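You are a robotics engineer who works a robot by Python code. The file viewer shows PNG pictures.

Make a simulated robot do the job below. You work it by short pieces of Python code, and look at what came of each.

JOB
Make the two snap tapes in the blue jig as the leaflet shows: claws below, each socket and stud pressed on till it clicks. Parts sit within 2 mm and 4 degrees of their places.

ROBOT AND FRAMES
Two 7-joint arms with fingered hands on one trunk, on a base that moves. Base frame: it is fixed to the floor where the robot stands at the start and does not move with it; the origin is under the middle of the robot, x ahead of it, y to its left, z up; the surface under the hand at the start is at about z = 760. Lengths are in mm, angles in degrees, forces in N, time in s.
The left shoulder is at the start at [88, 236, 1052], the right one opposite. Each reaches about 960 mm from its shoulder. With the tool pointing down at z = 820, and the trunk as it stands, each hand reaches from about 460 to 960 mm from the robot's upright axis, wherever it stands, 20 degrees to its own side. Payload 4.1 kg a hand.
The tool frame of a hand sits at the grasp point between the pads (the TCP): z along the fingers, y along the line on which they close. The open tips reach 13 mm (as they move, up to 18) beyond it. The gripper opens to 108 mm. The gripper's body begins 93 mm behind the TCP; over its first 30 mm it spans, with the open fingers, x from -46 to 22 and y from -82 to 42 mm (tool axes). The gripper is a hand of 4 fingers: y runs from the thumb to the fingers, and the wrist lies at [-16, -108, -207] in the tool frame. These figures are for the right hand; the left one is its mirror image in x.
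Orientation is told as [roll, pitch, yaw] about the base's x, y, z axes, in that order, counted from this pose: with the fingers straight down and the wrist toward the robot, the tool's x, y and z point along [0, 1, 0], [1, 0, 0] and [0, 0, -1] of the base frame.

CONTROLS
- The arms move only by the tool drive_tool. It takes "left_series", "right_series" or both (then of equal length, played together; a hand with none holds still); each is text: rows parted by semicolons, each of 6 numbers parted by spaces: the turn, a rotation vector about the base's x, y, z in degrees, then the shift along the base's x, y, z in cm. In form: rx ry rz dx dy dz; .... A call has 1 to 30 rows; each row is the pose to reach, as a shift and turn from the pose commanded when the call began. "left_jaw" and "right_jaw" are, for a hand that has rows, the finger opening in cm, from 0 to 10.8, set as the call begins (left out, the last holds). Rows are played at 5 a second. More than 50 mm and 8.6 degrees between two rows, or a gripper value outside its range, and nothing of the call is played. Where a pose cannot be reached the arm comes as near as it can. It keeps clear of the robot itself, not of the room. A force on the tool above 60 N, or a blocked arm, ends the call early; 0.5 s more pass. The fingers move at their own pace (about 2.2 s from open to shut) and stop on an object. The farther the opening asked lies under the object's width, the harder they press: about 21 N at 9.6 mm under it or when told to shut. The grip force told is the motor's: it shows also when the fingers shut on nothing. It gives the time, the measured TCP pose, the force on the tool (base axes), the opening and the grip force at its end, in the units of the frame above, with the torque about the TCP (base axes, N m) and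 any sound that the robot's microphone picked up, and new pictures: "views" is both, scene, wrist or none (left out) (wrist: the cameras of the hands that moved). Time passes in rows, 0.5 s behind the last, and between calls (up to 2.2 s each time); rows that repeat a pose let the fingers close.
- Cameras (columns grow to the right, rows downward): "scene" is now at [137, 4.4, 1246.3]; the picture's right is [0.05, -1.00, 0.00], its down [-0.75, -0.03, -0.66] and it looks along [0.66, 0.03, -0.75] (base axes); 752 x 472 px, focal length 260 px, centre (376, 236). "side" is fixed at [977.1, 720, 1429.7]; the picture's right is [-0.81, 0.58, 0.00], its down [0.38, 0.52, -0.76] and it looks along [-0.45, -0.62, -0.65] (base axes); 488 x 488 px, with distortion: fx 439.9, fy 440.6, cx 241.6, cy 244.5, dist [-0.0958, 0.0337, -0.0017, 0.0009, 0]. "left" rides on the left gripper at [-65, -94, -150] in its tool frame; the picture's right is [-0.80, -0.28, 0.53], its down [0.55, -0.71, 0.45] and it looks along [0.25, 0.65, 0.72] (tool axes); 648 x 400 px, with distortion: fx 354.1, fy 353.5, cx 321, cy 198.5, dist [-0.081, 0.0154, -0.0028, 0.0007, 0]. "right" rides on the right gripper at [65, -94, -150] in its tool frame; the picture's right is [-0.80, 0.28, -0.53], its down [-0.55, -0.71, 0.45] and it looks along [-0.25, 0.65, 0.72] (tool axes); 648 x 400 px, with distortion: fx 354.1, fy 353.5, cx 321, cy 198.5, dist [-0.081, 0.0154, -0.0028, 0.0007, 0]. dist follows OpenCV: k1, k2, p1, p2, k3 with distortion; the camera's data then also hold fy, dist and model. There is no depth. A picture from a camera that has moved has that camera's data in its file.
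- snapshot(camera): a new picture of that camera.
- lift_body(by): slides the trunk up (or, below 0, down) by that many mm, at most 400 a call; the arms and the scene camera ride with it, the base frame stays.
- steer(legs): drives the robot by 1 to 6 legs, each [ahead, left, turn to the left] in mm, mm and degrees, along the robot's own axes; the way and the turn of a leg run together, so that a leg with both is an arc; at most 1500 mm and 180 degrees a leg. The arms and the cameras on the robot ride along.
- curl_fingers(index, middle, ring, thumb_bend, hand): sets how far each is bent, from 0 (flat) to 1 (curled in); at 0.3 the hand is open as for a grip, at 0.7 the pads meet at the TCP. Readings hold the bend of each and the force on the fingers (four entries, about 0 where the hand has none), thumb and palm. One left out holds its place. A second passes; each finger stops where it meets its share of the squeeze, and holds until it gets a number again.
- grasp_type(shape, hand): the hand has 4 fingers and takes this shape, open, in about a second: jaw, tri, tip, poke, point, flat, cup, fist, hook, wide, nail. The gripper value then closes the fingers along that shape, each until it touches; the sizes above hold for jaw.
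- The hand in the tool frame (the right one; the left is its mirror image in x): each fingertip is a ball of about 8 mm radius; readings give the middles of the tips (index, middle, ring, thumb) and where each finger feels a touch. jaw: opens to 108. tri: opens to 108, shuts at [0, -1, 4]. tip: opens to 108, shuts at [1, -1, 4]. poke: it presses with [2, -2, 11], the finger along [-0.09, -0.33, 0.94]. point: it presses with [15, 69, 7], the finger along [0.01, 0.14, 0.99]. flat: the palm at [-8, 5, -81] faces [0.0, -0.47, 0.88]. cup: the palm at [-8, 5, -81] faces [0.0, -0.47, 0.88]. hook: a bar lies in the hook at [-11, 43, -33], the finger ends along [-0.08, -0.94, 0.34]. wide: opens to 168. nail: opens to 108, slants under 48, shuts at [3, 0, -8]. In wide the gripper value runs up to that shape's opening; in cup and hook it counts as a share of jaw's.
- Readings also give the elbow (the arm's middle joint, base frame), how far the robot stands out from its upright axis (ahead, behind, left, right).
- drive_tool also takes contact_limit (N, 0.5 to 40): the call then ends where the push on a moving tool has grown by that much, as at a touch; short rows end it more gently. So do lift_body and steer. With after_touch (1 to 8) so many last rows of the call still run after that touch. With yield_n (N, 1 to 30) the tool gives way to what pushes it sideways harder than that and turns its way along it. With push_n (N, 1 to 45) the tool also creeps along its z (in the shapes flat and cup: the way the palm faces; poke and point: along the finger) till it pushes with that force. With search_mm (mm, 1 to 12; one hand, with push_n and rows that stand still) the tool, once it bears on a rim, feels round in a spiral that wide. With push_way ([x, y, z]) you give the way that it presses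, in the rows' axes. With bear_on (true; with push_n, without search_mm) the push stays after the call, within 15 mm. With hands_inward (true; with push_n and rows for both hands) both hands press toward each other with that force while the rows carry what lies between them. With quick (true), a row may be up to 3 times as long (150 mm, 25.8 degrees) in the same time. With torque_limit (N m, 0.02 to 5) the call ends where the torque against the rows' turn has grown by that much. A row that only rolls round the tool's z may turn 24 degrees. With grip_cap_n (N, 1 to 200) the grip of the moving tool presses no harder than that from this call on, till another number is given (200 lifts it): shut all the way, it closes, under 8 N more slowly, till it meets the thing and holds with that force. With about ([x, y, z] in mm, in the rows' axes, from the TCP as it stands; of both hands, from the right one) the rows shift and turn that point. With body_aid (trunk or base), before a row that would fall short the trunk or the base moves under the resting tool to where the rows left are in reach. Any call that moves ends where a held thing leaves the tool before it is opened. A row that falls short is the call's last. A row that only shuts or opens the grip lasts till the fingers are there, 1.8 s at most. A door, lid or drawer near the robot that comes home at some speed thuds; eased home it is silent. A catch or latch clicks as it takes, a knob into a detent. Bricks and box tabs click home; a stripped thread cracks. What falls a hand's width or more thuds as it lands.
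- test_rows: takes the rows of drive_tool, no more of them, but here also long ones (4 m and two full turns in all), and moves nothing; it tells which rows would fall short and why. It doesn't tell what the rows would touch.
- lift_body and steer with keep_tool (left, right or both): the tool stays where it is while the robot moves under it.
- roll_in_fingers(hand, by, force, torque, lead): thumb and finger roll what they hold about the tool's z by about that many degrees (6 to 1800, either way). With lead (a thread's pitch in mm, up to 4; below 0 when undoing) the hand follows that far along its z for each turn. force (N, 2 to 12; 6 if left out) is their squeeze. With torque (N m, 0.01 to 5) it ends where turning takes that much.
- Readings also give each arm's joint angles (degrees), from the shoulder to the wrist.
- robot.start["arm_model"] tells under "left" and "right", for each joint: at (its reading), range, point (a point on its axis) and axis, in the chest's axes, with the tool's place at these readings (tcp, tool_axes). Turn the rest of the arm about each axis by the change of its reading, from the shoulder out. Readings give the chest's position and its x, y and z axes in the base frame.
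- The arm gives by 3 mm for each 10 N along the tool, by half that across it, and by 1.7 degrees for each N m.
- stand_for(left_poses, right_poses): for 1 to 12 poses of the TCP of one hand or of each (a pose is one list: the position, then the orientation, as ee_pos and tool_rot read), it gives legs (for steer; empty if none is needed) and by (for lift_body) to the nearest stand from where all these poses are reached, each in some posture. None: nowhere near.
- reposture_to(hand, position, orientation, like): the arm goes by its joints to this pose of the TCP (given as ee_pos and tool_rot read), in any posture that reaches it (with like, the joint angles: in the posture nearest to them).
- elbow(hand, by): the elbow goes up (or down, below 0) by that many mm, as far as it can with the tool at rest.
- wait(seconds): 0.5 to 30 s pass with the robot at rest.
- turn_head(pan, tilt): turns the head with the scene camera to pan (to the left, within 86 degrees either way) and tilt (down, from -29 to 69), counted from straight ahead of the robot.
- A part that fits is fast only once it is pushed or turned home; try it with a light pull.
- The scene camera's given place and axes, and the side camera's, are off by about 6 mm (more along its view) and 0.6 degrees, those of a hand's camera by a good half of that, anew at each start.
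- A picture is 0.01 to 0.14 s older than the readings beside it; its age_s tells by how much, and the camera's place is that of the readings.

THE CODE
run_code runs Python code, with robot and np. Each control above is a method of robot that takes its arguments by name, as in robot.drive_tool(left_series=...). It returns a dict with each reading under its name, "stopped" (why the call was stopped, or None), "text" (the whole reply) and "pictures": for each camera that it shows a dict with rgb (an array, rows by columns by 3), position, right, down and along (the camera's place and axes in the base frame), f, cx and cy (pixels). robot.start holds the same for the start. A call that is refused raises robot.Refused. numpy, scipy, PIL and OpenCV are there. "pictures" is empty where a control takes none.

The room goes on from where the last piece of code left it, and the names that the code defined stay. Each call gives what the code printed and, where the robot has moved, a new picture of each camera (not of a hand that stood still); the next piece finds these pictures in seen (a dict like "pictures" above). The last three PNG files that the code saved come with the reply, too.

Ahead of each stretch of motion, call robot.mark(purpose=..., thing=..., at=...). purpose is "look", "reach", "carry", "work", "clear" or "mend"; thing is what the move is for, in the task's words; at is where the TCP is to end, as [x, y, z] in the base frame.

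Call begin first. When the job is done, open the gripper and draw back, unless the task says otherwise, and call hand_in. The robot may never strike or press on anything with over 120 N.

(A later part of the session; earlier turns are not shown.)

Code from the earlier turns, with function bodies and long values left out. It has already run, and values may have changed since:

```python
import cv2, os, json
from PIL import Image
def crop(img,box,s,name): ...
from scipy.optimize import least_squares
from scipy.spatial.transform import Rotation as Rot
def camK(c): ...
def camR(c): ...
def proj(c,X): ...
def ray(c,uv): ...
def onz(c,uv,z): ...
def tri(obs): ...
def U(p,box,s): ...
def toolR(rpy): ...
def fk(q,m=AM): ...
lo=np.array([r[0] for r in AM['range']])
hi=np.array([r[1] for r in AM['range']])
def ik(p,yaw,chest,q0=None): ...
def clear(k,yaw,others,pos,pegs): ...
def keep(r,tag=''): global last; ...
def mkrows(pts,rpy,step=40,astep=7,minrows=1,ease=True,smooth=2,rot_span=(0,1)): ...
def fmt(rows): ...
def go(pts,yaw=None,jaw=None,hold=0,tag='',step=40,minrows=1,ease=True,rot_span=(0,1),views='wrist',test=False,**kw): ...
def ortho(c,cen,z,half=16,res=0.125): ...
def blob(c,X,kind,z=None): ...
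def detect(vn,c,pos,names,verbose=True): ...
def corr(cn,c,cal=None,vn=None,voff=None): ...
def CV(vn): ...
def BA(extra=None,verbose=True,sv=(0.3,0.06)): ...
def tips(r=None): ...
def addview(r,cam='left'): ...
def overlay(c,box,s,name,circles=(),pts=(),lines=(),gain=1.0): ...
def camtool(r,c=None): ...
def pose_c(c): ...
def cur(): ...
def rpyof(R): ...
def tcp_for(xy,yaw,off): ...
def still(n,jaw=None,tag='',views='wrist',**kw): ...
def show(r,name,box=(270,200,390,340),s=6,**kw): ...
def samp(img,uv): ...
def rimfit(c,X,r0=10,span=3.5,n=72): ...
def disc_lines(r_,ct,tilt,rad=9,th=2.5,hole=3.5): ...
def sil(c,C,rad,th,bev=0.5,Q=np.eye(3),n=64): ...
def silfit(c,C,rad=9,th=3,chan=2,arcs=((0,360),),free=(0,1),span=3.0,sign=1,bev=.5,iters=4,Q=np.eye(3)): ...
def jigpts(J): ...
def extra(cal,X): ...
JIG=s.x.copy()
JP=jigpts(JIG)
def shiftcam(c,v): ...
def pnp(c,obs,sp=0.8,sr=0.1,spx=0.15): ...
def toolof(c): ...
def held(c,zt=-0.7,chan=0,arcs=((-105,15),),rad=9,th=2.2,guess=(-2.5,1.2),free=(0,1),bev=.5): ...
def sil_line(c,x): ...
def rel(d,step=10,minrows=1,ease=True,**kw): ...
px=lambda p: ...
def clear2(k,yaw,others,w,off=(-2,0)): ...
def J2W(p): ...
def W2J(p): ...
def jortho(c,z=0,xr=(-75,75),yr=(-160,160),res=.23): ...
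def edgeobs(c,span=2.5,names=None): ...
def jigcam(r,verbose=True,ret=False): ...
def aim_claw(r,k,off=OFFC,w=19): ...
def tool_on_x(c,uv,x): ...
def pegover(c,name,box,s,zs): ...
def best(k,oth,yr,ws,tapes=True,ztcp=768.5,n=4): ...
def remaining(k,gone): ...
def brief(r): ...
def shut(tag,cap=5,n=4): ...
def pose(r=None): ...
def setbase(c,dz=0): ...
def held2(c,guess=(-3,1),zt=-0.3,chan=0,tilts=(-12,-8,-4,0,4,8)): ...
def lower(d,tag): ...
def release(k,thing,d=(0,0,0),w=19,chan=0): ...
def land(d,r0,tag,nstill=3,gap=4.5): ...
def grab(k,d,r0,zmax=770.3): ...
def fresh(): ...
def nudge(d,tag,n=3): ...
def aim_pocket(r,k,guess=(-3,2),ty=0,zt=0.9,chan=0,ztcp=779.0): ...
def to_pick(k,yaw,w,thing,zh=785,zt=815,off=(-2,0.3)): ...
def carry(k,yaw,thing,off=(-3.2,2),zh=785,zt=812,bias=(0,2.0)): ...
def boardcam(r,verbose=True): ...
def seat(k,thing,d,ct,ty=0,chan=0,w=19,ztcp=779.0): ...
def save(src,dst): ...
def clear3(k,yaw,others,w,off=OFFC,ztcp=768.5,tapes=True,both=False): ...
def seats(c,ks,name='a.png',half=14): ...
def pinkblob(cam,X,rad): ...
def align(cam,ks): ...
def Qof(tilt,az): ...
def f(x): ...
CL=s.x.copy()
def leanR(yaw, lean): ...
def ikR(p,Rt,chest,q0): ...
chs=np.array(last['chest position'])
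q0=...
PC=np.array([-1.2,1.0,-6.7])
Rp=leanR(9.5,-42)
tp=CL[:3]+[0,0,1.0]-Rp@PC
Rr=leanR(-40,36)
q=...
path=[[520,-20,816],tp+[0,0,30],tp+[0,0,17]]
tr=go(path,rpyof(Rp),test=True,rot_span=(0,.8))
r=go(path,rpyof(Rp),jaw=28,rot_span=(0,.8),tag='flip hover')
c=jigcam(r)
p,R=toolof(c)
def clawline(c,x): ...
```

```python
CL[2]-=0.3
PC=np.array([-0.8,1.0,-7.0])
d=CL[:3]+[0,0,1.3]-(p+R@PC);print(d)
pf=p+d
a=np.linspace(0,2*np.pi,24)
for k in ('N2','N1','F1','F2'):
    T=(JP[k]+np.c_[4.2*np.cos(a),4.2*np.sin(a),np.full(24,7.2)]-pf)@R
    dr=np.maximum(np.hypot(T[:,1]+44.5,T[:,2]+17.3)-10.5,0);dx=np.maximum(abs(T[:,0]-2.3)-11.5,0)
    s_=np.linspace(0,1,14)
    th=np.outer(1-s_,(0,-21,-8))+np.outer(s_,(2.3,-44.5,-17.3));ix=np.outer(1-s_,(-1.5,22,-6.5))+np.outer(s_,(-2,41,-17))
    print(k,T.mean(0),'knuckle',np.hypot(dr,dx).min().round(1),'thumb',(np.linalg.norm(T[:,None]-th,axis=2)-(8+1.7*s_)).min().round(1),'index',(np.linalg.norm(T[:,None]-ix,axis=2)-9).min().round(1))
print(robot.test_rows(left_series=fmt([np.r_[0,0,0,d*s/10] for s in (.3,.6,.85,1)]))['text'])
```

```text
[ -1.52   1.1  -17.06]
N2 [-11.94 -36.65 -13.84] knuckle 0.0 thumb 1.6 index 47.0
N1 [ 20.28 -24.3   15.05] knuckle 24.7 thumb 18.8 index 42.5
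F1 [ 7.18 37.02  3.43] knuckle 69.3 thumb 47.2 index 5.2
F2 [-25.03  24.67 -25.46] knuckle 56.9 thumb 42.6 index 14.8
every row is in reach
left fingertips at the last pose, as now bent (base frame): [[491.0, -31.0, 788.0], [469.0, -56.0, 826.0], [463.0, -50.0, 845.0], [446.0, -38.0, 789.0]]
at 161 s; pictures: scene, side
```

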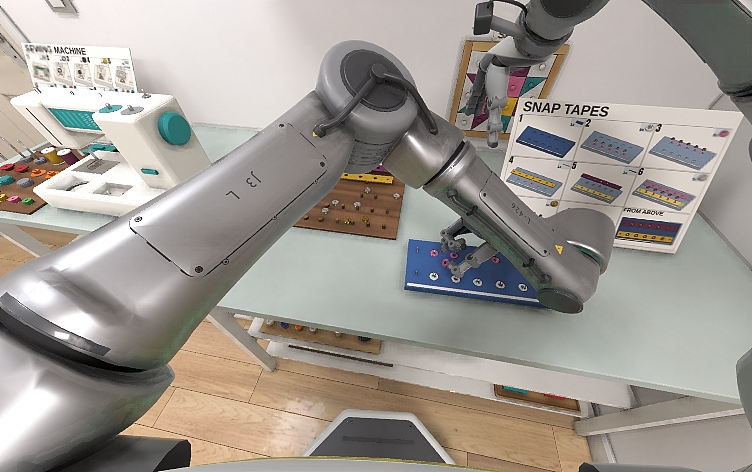

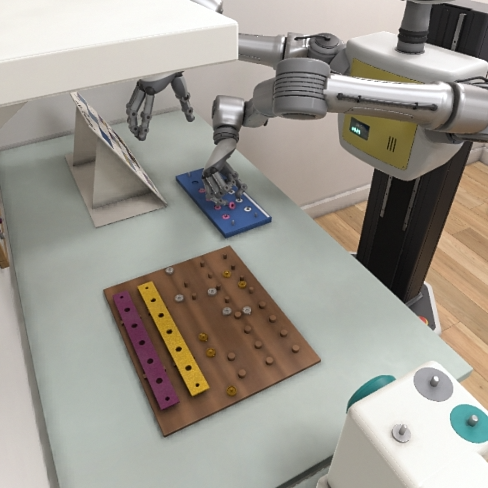

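```python
Qc=Qof(CL[3],CL[4]);nrm=Qc[:,2];ups=-Qc[:,0]
def att(yaw,lean,pitch):
    Rl=leanR(yaw,lean);ax=toolR([0,0,yaw])[:,0]
    return Rot.from_rotvec(ax*np.radians(pitch)).as_matrix()@Rl
out=[]
for yaw in (5,7,9,11):
  for lean in (-36,-39,-42):
    for pitch in (0,2,4,6):
      for s in (1,1.8,2.6):
        Rt=att(yaw,lean,pitch);pf=CL[:3]+ups*s-Rt@PC
        T=(JP['N2']+np.c_[4.2*np.cos(a),4.2*np.sin(a),np.full(24,7.2)]-pf)@Rt
        cl=1e9
        for yk in (44.5,40):
            dr=np.maximum(np.hypot(T[:,1]+yk,T[:,2]+17.3)-10.5,0);dx=np.maximum(abs(T[:,0]-2.3)-11.5,0);cl=min(cl,np.hypot(dr,dx).min())
        zi=(pf+Rt@[-1.2,22.5,-6.3])[2]-8.65-JIG[2]
        mis=np.degrees(np.arcsin(Rt[:,1]@nrm))
        if cl>1.2 and zi>-.3: out.append((round(abs(mis)*2+s*3,1),yaw,lean,pitch,s,round(cl,1),round(zi,1),round(mis,1)))
out.sort();[print([float(v) for v in o]) for o in out[:14]];print(ups,nrm,att(9,0,5)[:,1])
```

```text
[15.6, 5.0, -42.0, 0.0, 1.8, 1.2, 0.3, -5.1]
[15.6, 5.0, -39.0, 0.0, 1.8, 1.5, 0.3, -5.1]
[15.6, 5.0, -36.0, 0.0, 1.8, 1.7, 0.3, -5.1]
[17.3, 7.0, -42.0, 2.0, 2.6, 1.2, 0.2, -4.7]
[17.3, 7.0, -39.0, 2.0, 2.6, 1.3, 0.2, -4.7]
[17.3, 7.0, -36.0, 2.0, 2.6, 1.4, 0.1, -4.7]
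[18.0, 5.0, -42.0, 0.0, 2.6, 1.3, 0.9, -5.1]
[18.0, 5.0, -39.0, 0.0, 2.6, 1.5, 0.9, -5.1]
[18.0, 5.0, -36.0, 0.0, 2.6, 1.7, 0.9, -5.1]
[20.4, 5.0, -42.0, 2.0, 2.6, 2.1, 0.2, -6.3]
[20.4, 5.0, -39.0, 2.0, 2.6, 2.3, 0.2, -6.3]
[20.4, 5.0, -36.0, 2.0, 2.6, 2.5, 0.1, -6.3]
[ 0.12 -0.6   0.79] [-0.16  0.78  0.61] [ 0.98  0.16 -0.09]
at 161 s; pictures: none, as the robot has not moved
```

```python
Rt=att(5,-40,0);pf=CL[:3]+ups*1.6-Rt@PC
r=go([pf+[0,0,7],pf],rpyof(Rt),step=6,rot_span=(0,.6),hold=1,tag='flip low')
c=jigcam(r);setbase(c);p,R=toolof(c);print('err',pf-p,'claw in tool',(CL[:3]-p)@R,'normal',nrm@R)
a_=overlay(c,(275,210,375,340),7,None,lines=[(clawline(c,CL),(0,255,0))],pts=[(p+R@[-1.2,23,-6.3],7.3,(255,255,0)),(p+R@[0.2,-21,-7.7],7.3,(255,255,0))],circles=[(JP[k],9.65,(255,0,0)) for k in ('F1','F2','N1','N2')],gain=1.4)
b_=overlay(c,(275,210,375,340),7,None,gain=1.4);Image.fromarray(np.hstack([a_,b_])).save('a.png')
crop(robot.snapshot(camera='scene')['pictures']['scene']['rgb'],(420,238,480,290),14,'b.png')
```

```text
t 162.0 stop None pos [470.36 -30.28 782.12] rot [40.35  0.22  4.82] F [-1.1, 0.1, 0.3] T [0.01, 0.02, -0.05] w 28.9 g 0.2 ff [0.1, 0.0, 0.1, 0.1, 0.1, 0.0]
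   tips [0.0, 22.3, -7.8] [0.7, -22.5, -8.9] touch None meanF None
jig: pockets 0 corr [ 0.9  -0.09 -0.78 -0.04  0.03  0.  ] {'far': (10, -0.0), 'sin': (13, -0.05), 'sout': (7, 0.05)}
err [ 0.02 -0.32  0.11] claw in tool [-1.01  0.88 -5.71] normal [ 0.99 -0.09  0.04]
at 162 s; pictures: scene, left, side, a.png, b.png
```

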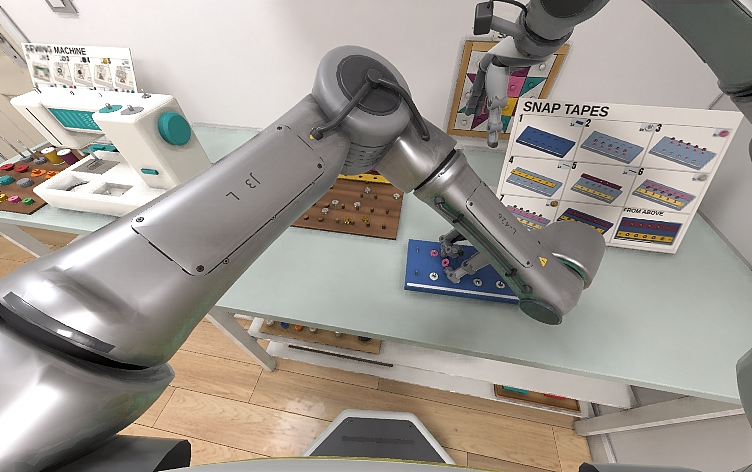

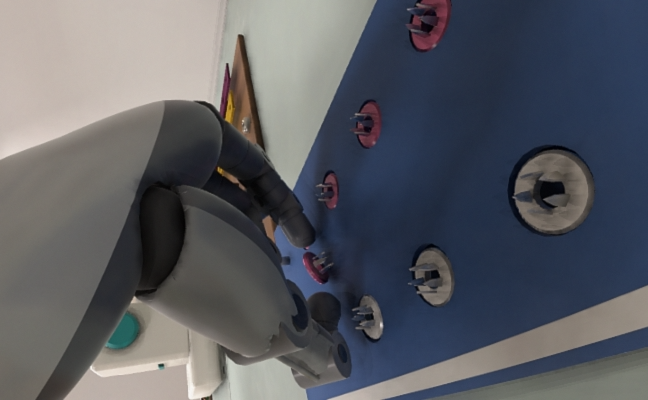

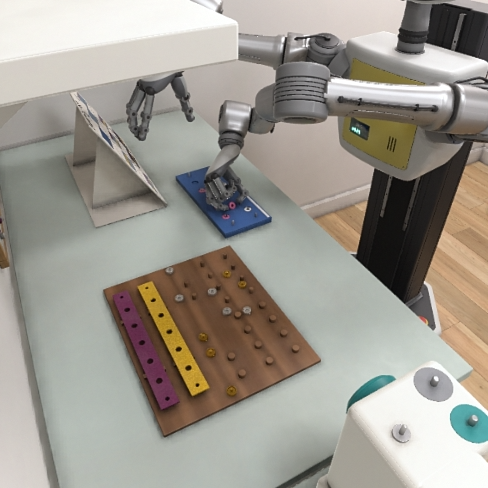

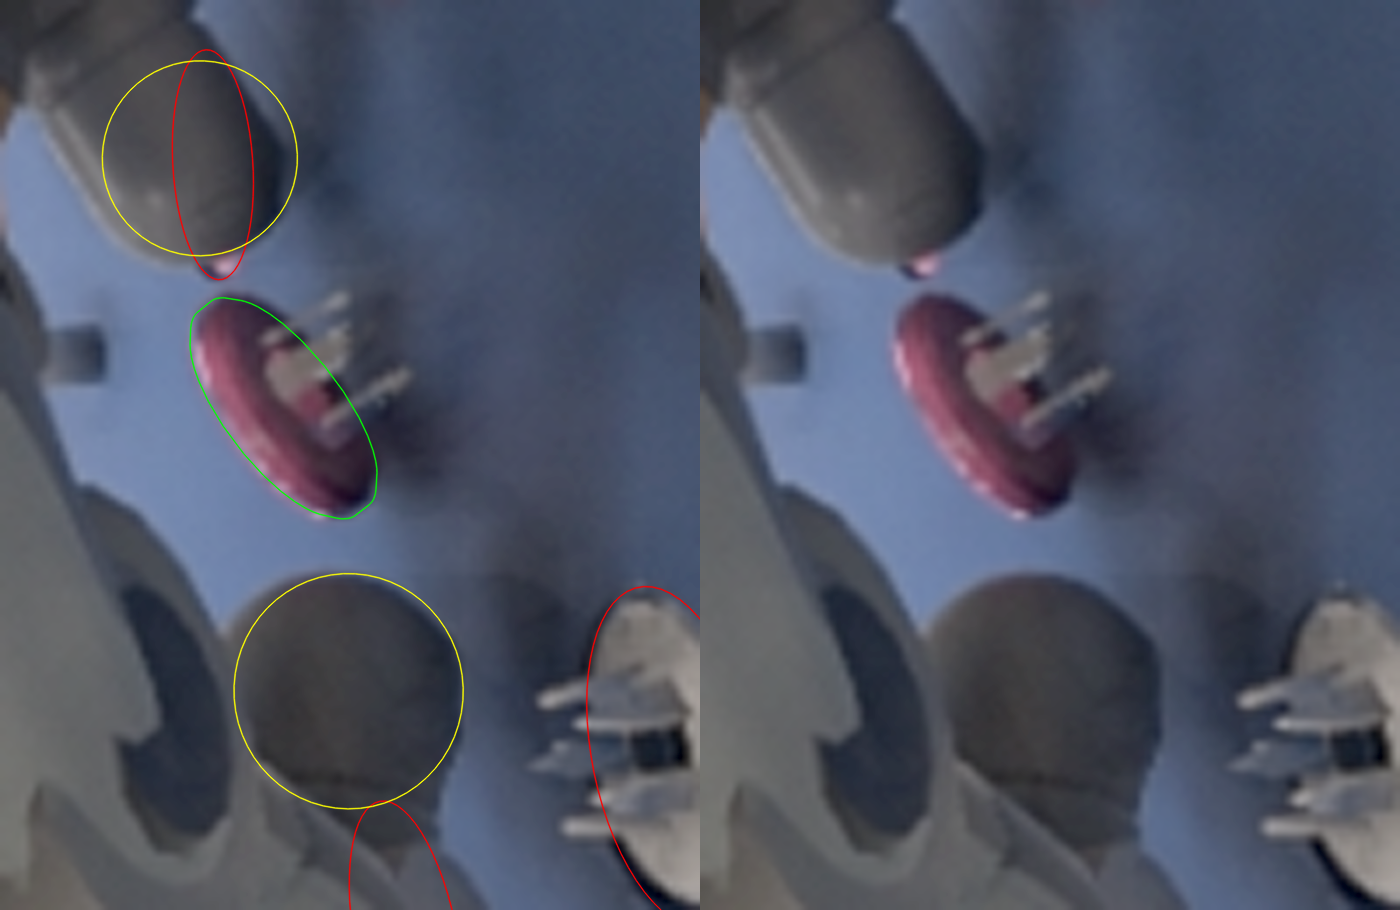

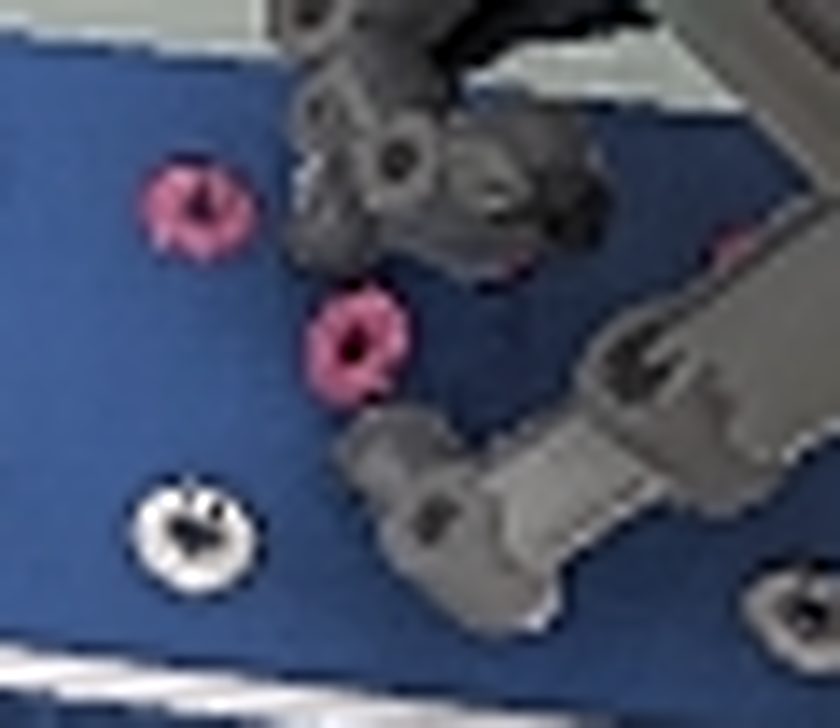

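```python
r=still(5,jaw=0,grip_cap_n=4,tag='flip shut')
c=jigcam(r);setbase(c);p,R=toolof(c)
a_=overlay(c,(285,225,355,310),10,None,lines=[(clawline(c,CL),(0,255,0))],gain=1.4)
b_=overlay(c,(285,225,355,310),10,None,gain=1.4);Image.fromarray(np.hstack([a_,b_])).save('a.png')
crop(robot.snapshot(camera='scene')['pictures']['scene']['rgb'],(420,238,480,290),14,'b.png')
```

```text
t 164.7 stop None pos [470.4  -30.11 782.48] rot [40.3   0.22  4.85] F [-0.5, 0.7, 1.0] T [-0.03, 0.01, -0.01] w 6.1 g 3.4 ff [2.2, 0.0, 0.0, 0.1, 2.4, 0.1]
   tips [-3.2, 8.9, -8.1] [-1.3, -11.1, -8.8] touch [[-4.1, 4.3, -8.3], None, None, [-5.8, -6.1, -4.8]] meanF [0.03, -0.11, 0.45]
jig: pockets 0 corr [ 0.92 -0.09 -0.81 -0.04  0.03  0.01] {'far': (10, 0.0), 'sin': (13, -0.1), 'sout': (7, 0.04)}
at 165 s; pictures: scene, left, side, a.png, b.png
```

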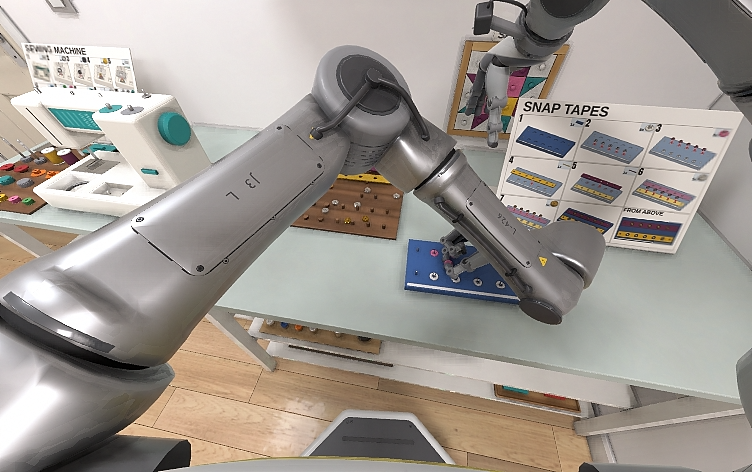

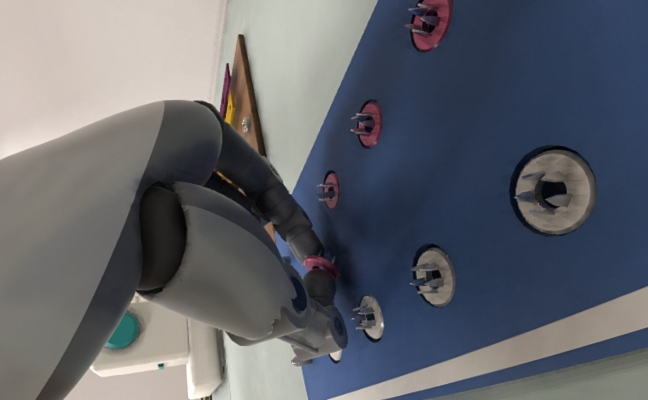

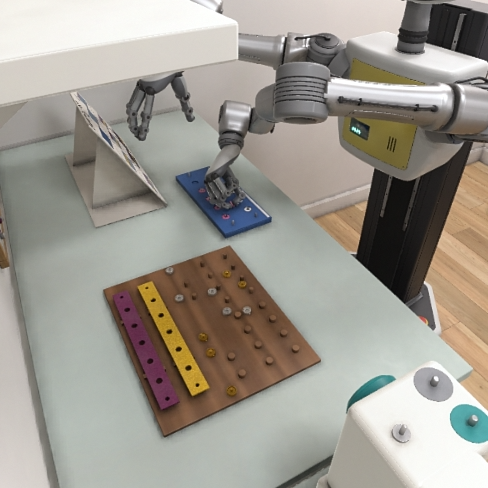

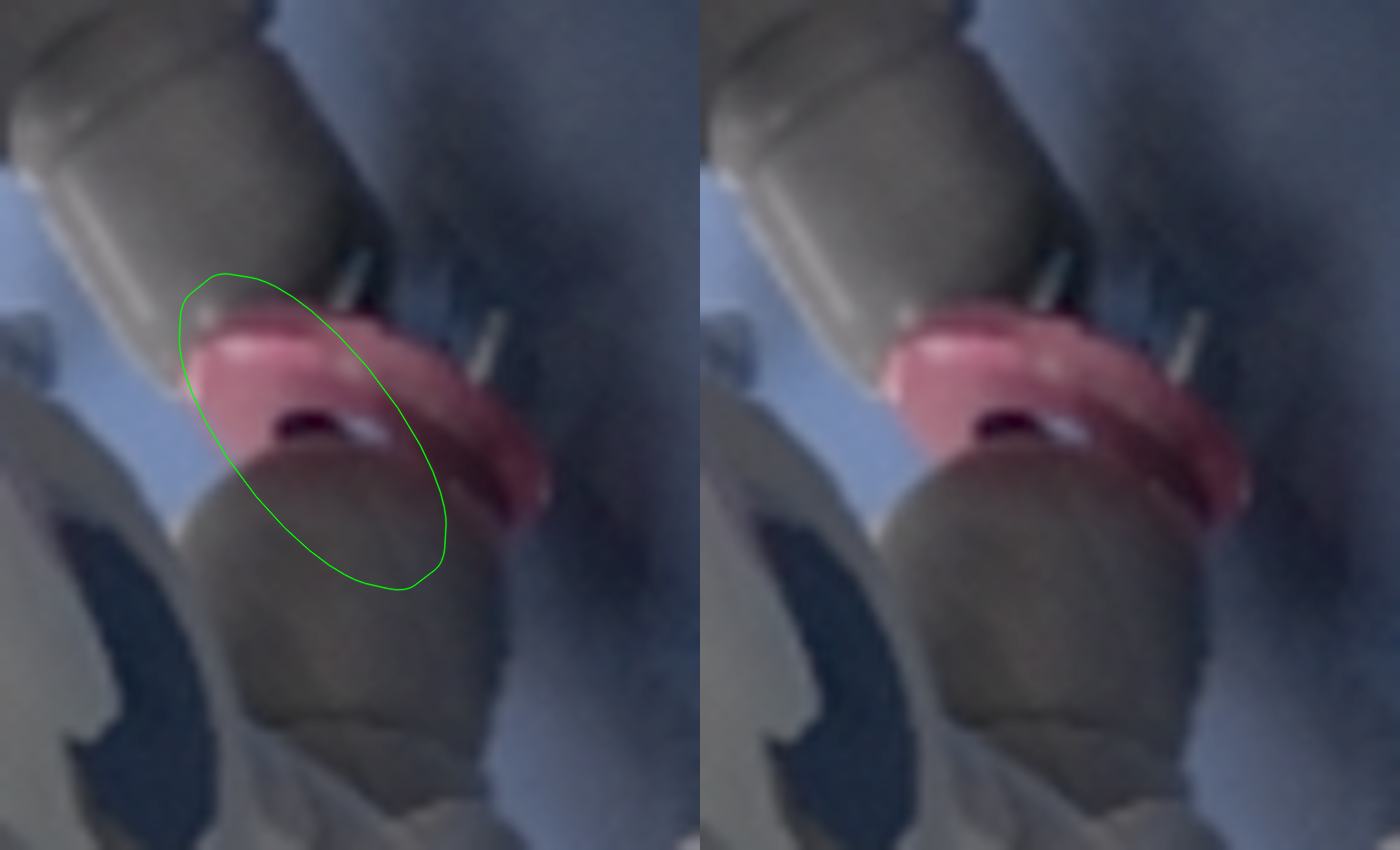

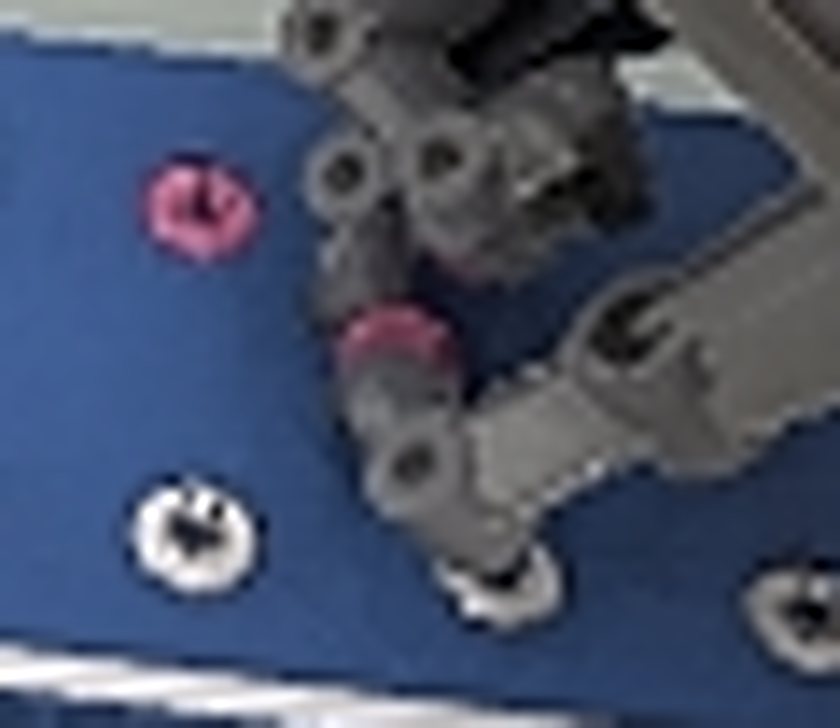

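```python
r=fresh();c=jigcam(r);setbase(c);p,R=toolof(c)
Z=lambda pts:np.array([U(q,(285,225),10) for q in pts])
edge=Z([(186,385),(192,345),(225,315),(290,303),(360,310),(430,340),(490,385),(535,440),(550,485),(538,518),(510,532),(205,425),(235,462)])
pr_=Z([(335,310),(368,250),(475,385),(503,310)])
def fpose(x):
    Q=Qof(x[3],x[4]);_,N,h,_=sil(c,x[:3],9,2.8,.8,Q,n=180)
    res=list((edge@N.T-h).max(1))
    for i in (0,2):
        dv=pr_[i+1]-pr_[i];dv/=np.linalg.norm(dv);u=proj(c,[x[:3],x[:3]-7*Q[:,2]]);w=u[1]-u[0];w/=np.linalg.norm(w);res.append(4*(dv[0]*w[1]-dv[1]*w[0]))
    ct=(x[:3]-p)@R;res.append((ct[1]+0.5)/2);res.append((ct[2]+5)/4)
    return np.array(res)
sols=[]
for tl,az in ((70,170),(90,180),(110,170),(60,140),(90,150)):
    s=least_squares(fpose,np.r_[p+R@[-3,-1,-5],tl,az]);sols.append(s);Q=Qof(*s.x[3:]);print(s.x,round(s.cost,2),'tool',(s.x[:3]-p)@R,Q[:,2]@R)
s=min(sols,key=lambda s:s.cost);CL2=s.x.copy();Q=Qof(*CL2[3:])
def ring(C,Q,rad,z): a=np.linspace(0,2*np.pi,50);return C+np.c_[rad*np.cos(a),rad*np.sin(a),np.full(50,z)]@Q.T
a_=overlay(c,(285,225,355,310),10,None,lines=[(clawline(c,CL2),(0,255,0)),(ring(CL2[:3],Q,3.5,1.4),(255,255,0)),(ring(CL2[:3],Q,4,-8.4),(0,255,255))],gain=1.5)
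sn2=align(corr('scene',robot.snapshot(camera='scene')['pictures']['scene']),['F1','N1'])[0]
b_=overlay(sn2,(438,245,473,288),20,None,lines=[(ring(CL2[:3],Q,9,0),(0,255,0))],gain=1.3)[:850]
Image.fromarray(np.hstack([a_,b_])).save('a.png')
crop(robot.snapshot(camera='side')['pictures']['side']['rgb'],(195,175,255,230),14,'b.png')
```

```text
jig: pockets 0 corr [ 0.92 -0.09 -0.81 -0.05  0.03  0.01] {'far': (10, -0.01), 'sin': (13, -0.06), 'sout': (7, 0.04)}
[470.76 -37.59 783.56  54.49 169.82] 0.69 tool [-4.24 -1.14 -6.25] [ 0.53 -0.79 -0.3 ]
[470.76 -37.59 783.56  54.49 169.82] 0.69 tool [-4.24 -1.14 -6.25] [ 0.53 -0.79 -0.3 ]
[470.76 -37.59 783.56  54.49 169.82] 0.69 tool [-4.24 -1.14 -6.25] [ 0.53 -0.79 -0.3 ]
[470.76 -37.59 783.56  54.49 169.82] 0.69 tool [-4.24 -1.14 -6.25] [ 0.53 -0.79 -0.3 ]
[470.93 -37.91 783.46  76.27 115.53] 0.7 tool [-4.56 -0.99 -6.39] [ 0.85 -0.34  0.41]
at 165 s; pictures: a.png, b.png
```

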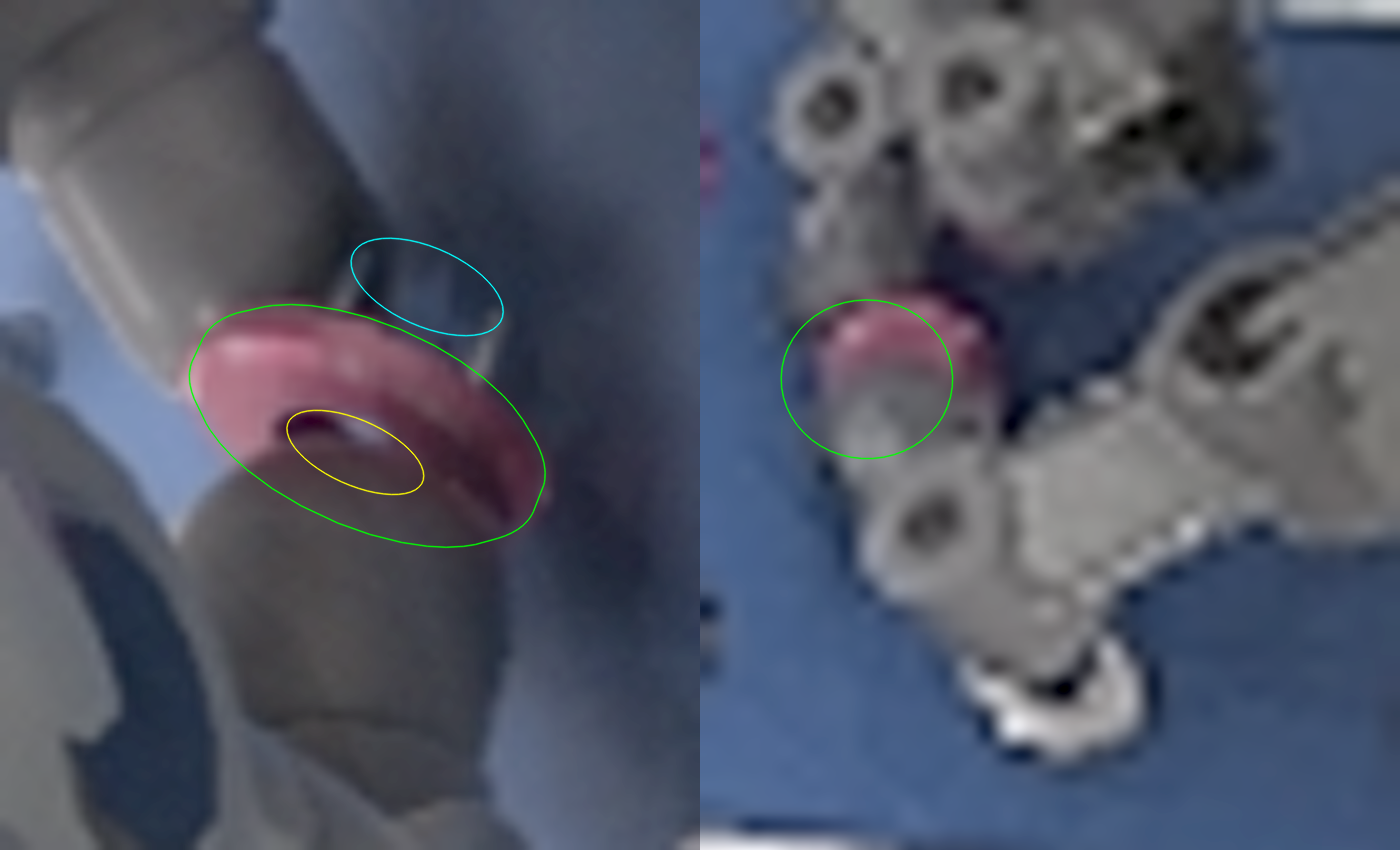

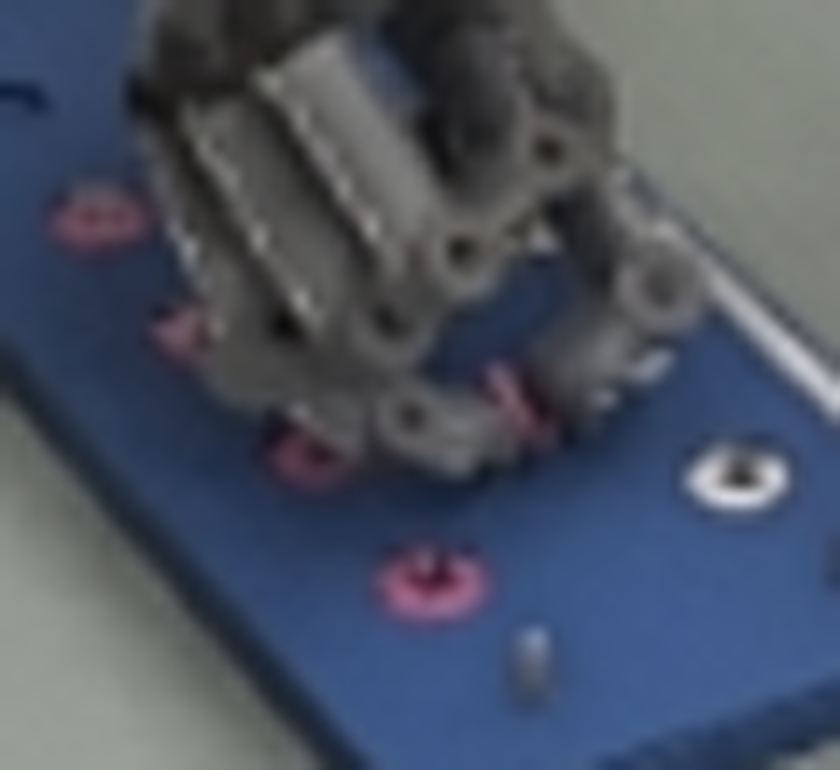

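```python
import time
def simulate(N,path,T,mu_g,mu_f,ey,ex,ez,az,post_mass,seed=0,Tend=0.35,dt=4e-5):
    # batch rigid-body model; claw frame: z from face (0) to the prong tips; push along +x
    g=9810.;th=2.8;Lp=7.0
    md=1-post_mass;zc=md*th/2+post_mass*(th+Lp/2)
    Iz=md*46+post_mass*10;Ix=md*(23+th*th/12+(zc-th/2)**2)+post_mass*(5+Lp*Lp/12+(th+Lp/2-zc)**2)
    I=np.stack([Ix,Ix,Iz],1)
    ph=np.radians(180-np.degrees(np.arctan(Lp/5)))
    Rm=Rot.from_euler('yz',np.c_[np.full(N,-ph),az]).as_matrix()
    piv=np.einsum('nij,nj->ni',Rm,np.c_[np.full(N,-9.),np.zeros(N),th-zc]);X=-piv.copy()
    V=np.zeros((N,3));W=np.zeros((N,3));k=4e5;cd=500.
    ts=np.linspace(0,T,len(path));path=np.array(path,float)
    def contact(P,n,pen,vs,mu):
        rr=P-X;v=V+np.cross(W,rr)-vs;vn=(v*n).sum(1);fn=np.where(pen>0,np.maximum(k*pen-cd*vn,0),0)
        vt=v-vn[:,None]*n;s=np.linalg.norm(vt,axis=1)+1e-9;ft=np.minimum(mu*fn,2500*s)
        F=fn[:,None]*n-(ft/s)[:,None]*vt;return F,np.cross(rr,F)
    up=np.tile([0,0,1.],(N,1))
    for it in range(int((T+Tend)/dt)):
        t=it*dt;b=lambda t:np.array([np.interp(t,ts,path[:,0]),0,np.interp(t,ts,path[:,1])])
        B=b(t)+np.c_[ex,ey,ez];vb=(b(t+1e-4)-b(t))/1e-4
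        F=np.tile([0,0,-g],(N,1));M=np.zeros((N,3));ax=Rm[:,:,2]
        dn=-up+ax*ax[:,2:3];nn=np.linalg.norm(dn,axis=1,keepdims=True);dn=np.where(nn>1e-4,dn/(nn+1e-12),Rm[:,:,0])
        for z,rad,sg in ((0,9,1),(0,9,-1),(th,9,1),(th+Lp,4,1)):
            Pp=X+ax*(z-zc)[:,None]+sg*rad*dn;f,m=contact(Pp,up,-Pp[:,2],0,mu_g);F+=f;M+=m
        for C,rb,mu in ((B,7.6,mu_f),(B+[3.3,0,-7.8],0.9,mu_f*.5)):
            L=np.einsum('nji,nj->ni',Rm,C-X);L[:,2]+=zc
            for z0,z1,rad in ((0,th,9),(th,th+Lp,4)):
                rho=np.hypot(L[:,0],L[:,1])+1e-9;s=np.minimum(1,rad/rho);Qn=np.c_[L[:,0]*s,L[:,1]*s,np.clip(L[:,2],z0,z1)-zc]
                Pp=X+np.einsum('nij,nj->ni',Rm,Qn);dv=Pp-C;dd=np.linalg.norm(dv,axis=1)+1e-9
                f,m=contact(Pp,dv/dd[:,None],rb-dd,vb,mu);F+=f;M+=m
        Wb=np.einsum('nji,nj->ni',Rm,W);Mb=np.einsum('nji,nj->ni',Rm,M)
        Wb+=dt*((Mb-np.cross(Wb,I*Wb))/I-3*Wb);W=np.einsum('nij,nj->ni',Rm,Wb);V+=dt*F;X+=dt*V
        Rm=Rm+dt*np.cross(W[:,None,:],Rm.transpose(0,2,1)).transpose(0,2,1)
        if it%50==0: u_,_,v_=np.linalg.svd(Rm);Rm=u_@v_
    return Rm[:,2,2],X
rng=np.random.default_rng(1);N=160
mu_g=rng.uniform(.25,.9,N);mu_f=rng.uniform(.5,1.2,N);ey=rng.normal(0,.8,N);ex=rng.normal(0,.7,N);ez=rng.normal(0,.6,N);az=rng.normal(0,.06,N);pm=rng.uniform(.1,.37,N)
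paths={'arc':[(-22,14),(-13.5,18.5),(-5,21),(4,22),(12,23)],'low':[(-22,12),(-13.5,16),(-5,19),(4,21),(12,23)],'flat':[(-22,17.5),(-13.5,18.5),(-5,19.5),(4,20.5),(12,22)]}
for nm,pa in paths.items():
    for T in (0.3,):
        t0=time.time();cz,X=simulate(N,pa,T,mu_g,mu_f,ey,ex,ez,az,pm,Tend=.2,dt=8e-5)
        ok=cz>.9;print(nm,T,ok.mean(),'mu<.5',ok[mu_g<.5].mean().round(2),'|ey|<.5',ok[abs(ey)<.5].mean().round(2),'X ok',np.percentile(X[ok,0],[5,50,95]) if ok.any() else None,'max',abs(X[:,:2]).max(0),round(time.time()-t0))
```

```text
arc 0.3 0.45 mu<.5 0.38 |ey|<.5 0.37 X ok [ 8.27 12.58 16.77] max [24.85 21.12] 13
low 0.3 0.8125 mu<.5 0.87 |ey|<.5 0.87 X ok [ 6.73 15.28 24.76] max [29.93 17.52] 14
flat 0.3 0.01875 mu<.5 0.0 |ey|<.5 0.0 X ok [ 9.7  12.86 15.65] max [31.45 41.61] 15
at 165 s; pictures: none, as the robot has not moved
```

```python
import inspect
def sim2(z0,slope,vel,mu_g,mu_f,ey,ez,az,post_mass,Ttot=0.6,dt=8e-5,xs=-23,xe=22):
    N=len(z0);g=9810.;th=2.8;Lp=7.0
    md=1-post_mass;zc=md*th/2+post_mass*(th+Lp/2)
    Iz=md*46+post_mass*10;Ix=md*(23+th*th/12+(zc-th/2)**2)+post_mass*(5+Lp*Lp/12+(th+Lp/2-zc)**2)
    I=np.stack([Ix,Ix,Iz],1);ph=np.radians(180-np.degrees(np.arctan(Lp/5)))
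    Rm=Rot.from_euler('yz',np.c_[np.full(N,-ph),az]).as_matrix()
    X=-np.einsum('nij,nj->ni',Rm,np.c_[np.full(N,-9.),np.zeros(N),th-zc])
    V=np.zeros((N,3));W=np.zeros((N,3));k=4e5;cd=500.
    def cr(a,b): return np.stack([a[:,1]*b[:,2]-a[:,2]*b[:,1],a[:,2]*b[:,0]-a[:,0]*b[:,2],a[:,0]*b[:,1]-a[:,1]*b[:,0]],1)
    def contact(P,n,pen,vs,mu):
        rr=P-X;v=V+cr(W,rr)-vs;vn=(v*n).sum(1);fn=np.where(pen>0,np.maximum(k*pen-cd*vn,0),0)
        vt=v-vn[:,None]*n;s=np.linalg.norm(vt,axis=1)+1e-9;ft=np.minimum(mu*fn,2500*s)
        F=fn[:,None]*n-(ft/s)[:,None]*vt;return F,cr(rr,F)
    up=np.tile([0,0,1.],(N,1));tn=np.tan(np.radians(slope))
    for it in range(int(Ttot/dt)):
        x=np.minimum(xs+vel*it*dt,xe);B=np.c_[x,ey,z0+ez+(x+18)*tn];vb=np.c_[vel,0*vel,vel*tn]*(x<xe)[:,None]
        F=np.tile([0,0,-g],(N,1));M=np.zeros((N,3));ax=Rm[:,:,2]
        dn=-up+ax*ax[:,2:3];nn=np.linalg.norm(dn,axis=1,keepdims=True);dn=np.where(nn>1e-4,dn/(nn+1e-12),Rm[:,:,0])
        for z,rad,sg in ((0,9,1),(0,9,-1),(th,9,1),(th+Lp,4,1)):
            Pp=X+ax*(z-zc)[:,None]+sg*rad*dn;f,m=contact(Pp,up,-Pp[:,2],0,mu_g);F+=f;M+=m
        for C,rb,mu in ((B,7.6,mu_f),(B+[3.3,0,-7.8],0.9,mu_f*.5)):
            L=np.einsum('nji,nj->ni',Rm,C-X);L[:,2]+=zc
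            for za,z1,rad in ((0,th,9),(th,th+Lp,4)):
                rho=np.hypot(L[:,0],L[:,1])+1e-9;s=np.minimum(1,rad/rho);Qn=np.c_[L[:,0]*s,L[:,1]*s,np.clip(L[:,2],za,z1)-zc]
                Pp=X+np.einsum('nij,nj->ni',Rm,Qn);dv=Pp-C;dd=np.linalg.norm(dv,axis=1)+1e-9
                f,m=contact(Pp,dv/dd[:,None],rb-dd,vb,mu);F+=f;M+=m
        Wb=np.einsum('nji,nj->ni',Rm,W);Mb=np.einsum('nji,nj->ni',Rm,M)
        Wb+=dt*((Mb-cr(Wb,I*Wb))/I-3*Wb);W=np.einsum('nij,nj->ni',Rm,Wb);V+=dt*F;X+=dt*V
        Rm=Rm+dt*np.stack([cr(W,Rm[:,:,j]) for j in range(3)],2)
        if it%50==0: u_,_,v_=np.linalg.svd(Rm);Rm=u_@v_
    return Rm[:,2,2],X
import itertools
grid=list(itertools.product((10.5,12,13.5),(15,22,30),(80,160)));n=40
G=np.repeat(np.array(grid,float),n,0);N=len(G);rep=lambda a:np.tile(a,len(grid))
args=[rep(rng.uniform(.25,.9,n)),rep(rng.uniform(.5,1.2,n)),rep(rng.normal(0,.8,n)),rep(rng.normal(0,.7,n)),rep(rng.normal(0,.06,n)),rep(rng.uniform(.1,.37,n))]
t0=time.time();cz,X=sim2(G[:,0],G[:,1],G[:,2],*args,Ttot=.62);print(time.time()-t0)
for i,g_ in enumerate(grid):
    s=slice(i*n,(i+1)*n);ok=cz[s]>.9;print(g_,ok.mean(),np.percentile(X[s][ok,0],[5,50,95]) if ok.any() else None,abs(X[s][:,:2]).max(0))
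```

```text
24.380763292312622
(10.5, 15, 80) 0.525 [20.93 26.07 33.7 ] [38.83 11.46]
(10.5, 15, 160) 0.775 [22.75 27.45 40.57] [42.96 17.12]
(10.5, 22, 80) 0.925 [13.44 19.8  27.56] [28.08 16.47]
(10.5, 22, 160) 0.925 [14.25 19.87 29.65] [30.13 22.84]
(10.5, 30, 80) 0.925 [ 4.52 15.45 21.93] [22.04 12.57]
(10.5, 30, 160) 0.975 [11.45 16.02 23.02] [23.46 16.32]
(12, 15, 80) 0.45 [20.87 27.71 36.11] [36.35 14.92]
(12, 15, 160) 0.8 [17.24 25.36 35.56] [36.54 23.12]
(12, 22, 80) 0.875 [ 7.6  17.86 25.95] [27.19 15.62]
(12, 22, 160) 0.9 [10.98 18.68 25.85] [25.87 25.35]
(12, 30, 80) 0.925 [ 5.3  13.2  19.68] [21.73 14.88]
(12, 30, 160) 0.925 [ 8.7  13.5  20.49] [22.11 21.15]
(13.5, 15, 80) 0.7 [13.81 22.54 29.46] [33.25 16.62]
(13.5, 15, 160) 0.825 [12.48 22.43 30.05] [53.22 21.92]
(13.5, 22, 80) 0.95 [ 2.92 11.88 21.63] [24.43 16.65]
(13.5, 22, 160) 0.95 [ 8.08 14.08 21.31] [22.12 25.1 ]
(13.5, 30, 80) 0.925 [ 6.31 11.41 16.24] [16.93 16.36]
(13.5, 30, 160) 0.925 [ 7.25 11.19 17.8 ] [18.61 19.66]
at 165 s; pictures: none, as the robot has not moved
```

```python
Ru=toolR([0,0,-10]);IX=np.array([-1.0,27.0,-6.5])
u=np.array([np.cos(np.radians(170)),np.sin(np.radians(170)),0])
Cc=np.r_[CL2[:2],JIG[2]]
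ball=Cc-u*20+[0,0,13]
pt=ball-Ru@IX
robot.mark(purpose='mend',thing='pink claw',at=list(pt))
rows=[np.zeros(6)]*2+mkrows([p+[0,0,4],pt],rpyof(Ru),step=10)
print(pt-p,len(rows),robot.test_rows(left_series=fmt(rows))['text'])
r=keep(robot.drive_tool(left_series=fmt(rows),left_jaw=3.6,views='wrist'),'flip open');brief(r)
c=jigcam(r);setbase(c);p,R=toolof(c)
overlay(c,(270,200,400,350),7,'a.png',lines=[(clawline(c,CL2),(0,255,0))],gain=1.3)
```

```text
[-7.23 -5.15  1.57] 10 every row is in reach
left fingertips at the last pose, as now bent (base frame): [[470.0, -39.0, 792.0], [459.0, -25.0, 842.0], [460.0, -7.0, 850.0], [450.0, -35.0, 793.0]]
t 168.4 stop None pos [461.99 -36.07 782.25] rot [-0.32 -0.25 -9.68] F [-0.1, -0.1, 0.6] T [0.01, 0.03, -0.01] w 35.8 g 0.1 ff [0.1, 0.0, 0.1, 0.0, 0.0, 0.1]
   tips [-1.2, 25.2, -7.1] [1.1, -26.5, -9.1] touch None meanF None
jig: pockets 1 corr [ 0.94 -1.    1.66  0.11  0.06 -0.1 ] {'far': (16, 0.02), 'sin': (13, -0.1), 'sout': (13, 0.0), 'left': (2, -0.06)}
at 168 s; pictures: scene, left, side, a.png
```

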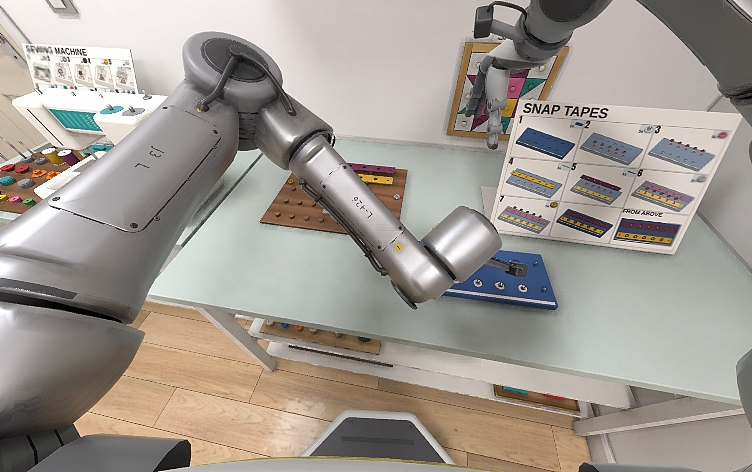

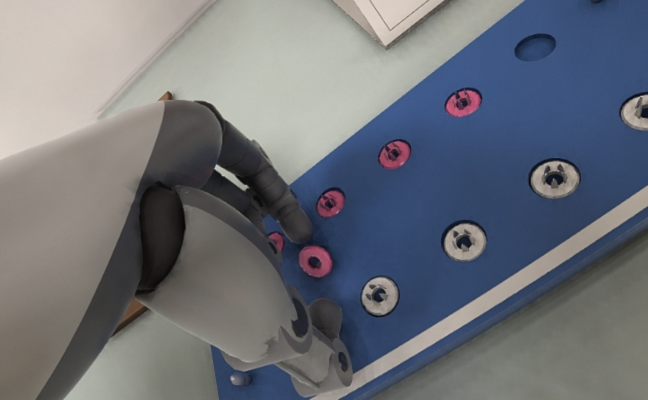

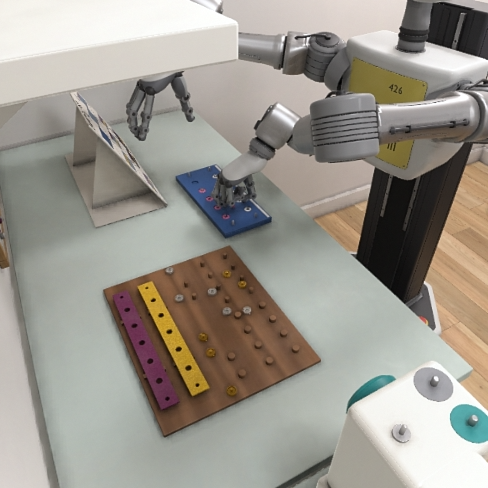

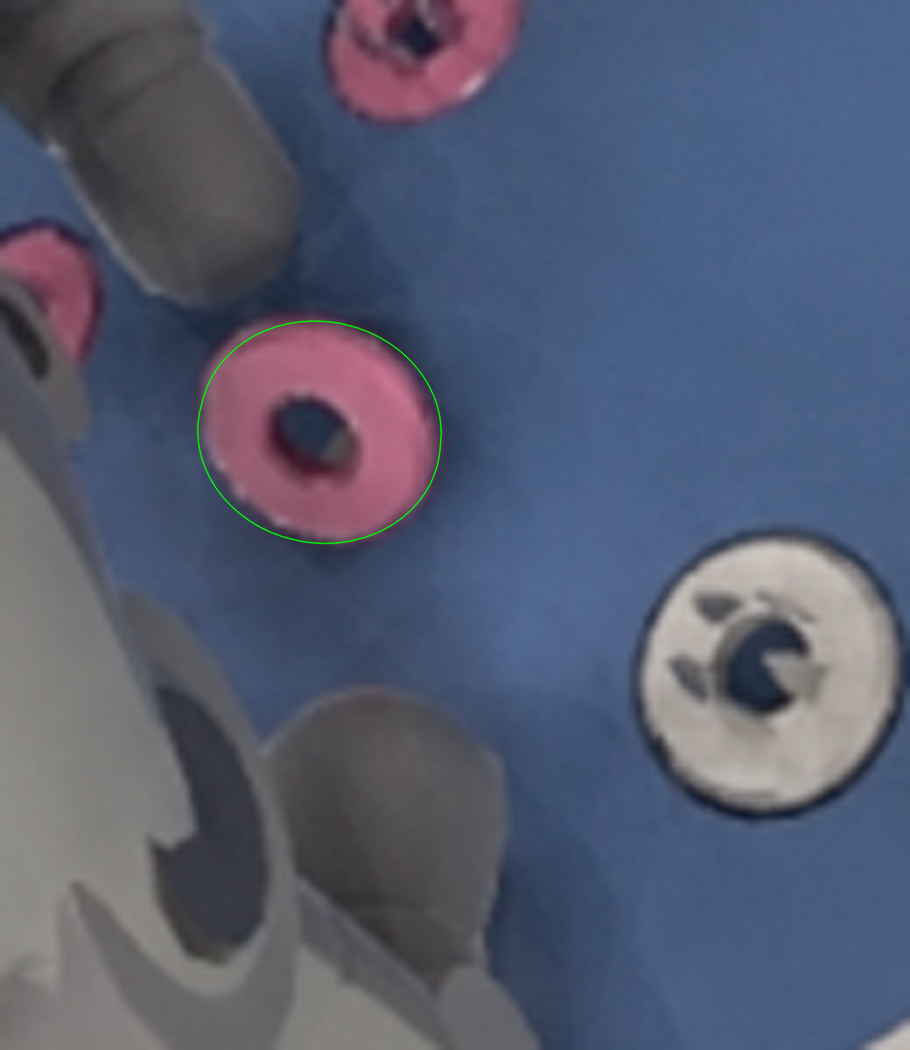

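```python
r=fresh();c=jigcam(r);setbase(c);p,R=toolof(c)
sdn=corr('side',robot.snapshot(camera='side')['pictures']['side'])
def pinkc(cam,X,rad):
    uv=proj(cam,X)[0];rgb=cam['rgb'].astype(float);x0,y0=int(uv[0]-rad),int(uv[1]-rad);s=8
    im=cv2.resize((rgb[...,0]-0.75*rgb[...,1])[y0:y0+2*rad,x0:x0+2*rad],None,fx=s,fy=s,interpolation=cv2.INTER_CUBIC)
    th=(np.percentile(im,88)+np.percentile(im,25))/2
    cs,_=cv2.findContours((im>th).astype(np.uint8),cv2.RETR_EXTERNAL,cv2.CHAIN_APPROX_NONE)
    k=min([k for k in cs if cv2.contourArea(k)>500],key=lambda k:np.linalg.norm(k[:,0].mean(0)-rad*s))
    return (k[:,0]+.5)/s-.5+[x0,y0]
ct_=pinkc(c,CL2[:3],24)
def f(x):
    _,N,h,_=sil(c,x[:3],x[5],2.8,.8,Qof(x[3],x[4]),n=48)
    return np.r_[h-(ct_@N.T).max(0),(x[2]-784.9)/.15,(x[3]-53)/1.0,(x[5]-9)/.2]
for az in (130,150,170,200,250):
    s=least_squares(f,np.r_[CL2[:2],784.9,53,az,9],loss='soft_l1',f_scale=.3);print(s.x,round(s.cost,2))
    if az==150: CL3=s.x[:5].copy()
Q=Qof(*CL3[3:])
a_=overlay(c,(285,230,345,290),11,None,lines=[(clawline(c,CL3),(0,255,0)),(ring(CL3[:3],Q,3.5,1.4),(255,255,0)),(ring(CL3[:3],Q,3.5,-1.4),(255,128,0)),(ring(CL3[:3],Q,4,-8.4),(0,255,255))],gain=1.4)
b_=overlay(sdn,(217,190,247,220),22,None,lines=[(ring(CL3[:3],Q,9,0),(0,255,0))],circles=[(JP['F1'],9.6,(255,255,0))])
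Image.fromarray(np.hstack([a_,b_])).save('a.png')
overlay(c,(265,195,335,265),12,'b.png',pts=[(p+R@[-1,26.5,-6.3],7.3,(255,255,0))],gain=1.4)
```

```text
jig: pockets 1 corr [ 0.94 -0.99  1.66  0.11  0.06 -0.1 ] {'far': (16, 0.02), 'sin': (13, -0.09), 'sout': (13, 0.01), 'left': (2, -0.06)}
[470.09 -38.07 784.9   51.89 151.84   8.88] 1.28
[470.09 -38.07 784.9   51.89 151.84   8.88] 1.28
[470.09 -38.07 784.9   51.89 151.84   8.88] 1.28
[470.09 -38.07 784.9   51.89 151.84   8.88] 1.28
[470.22 -38.43 784.9   53.1  253.42   8.82] 0.8
at 168 s; pictures: a.png, b.png
```

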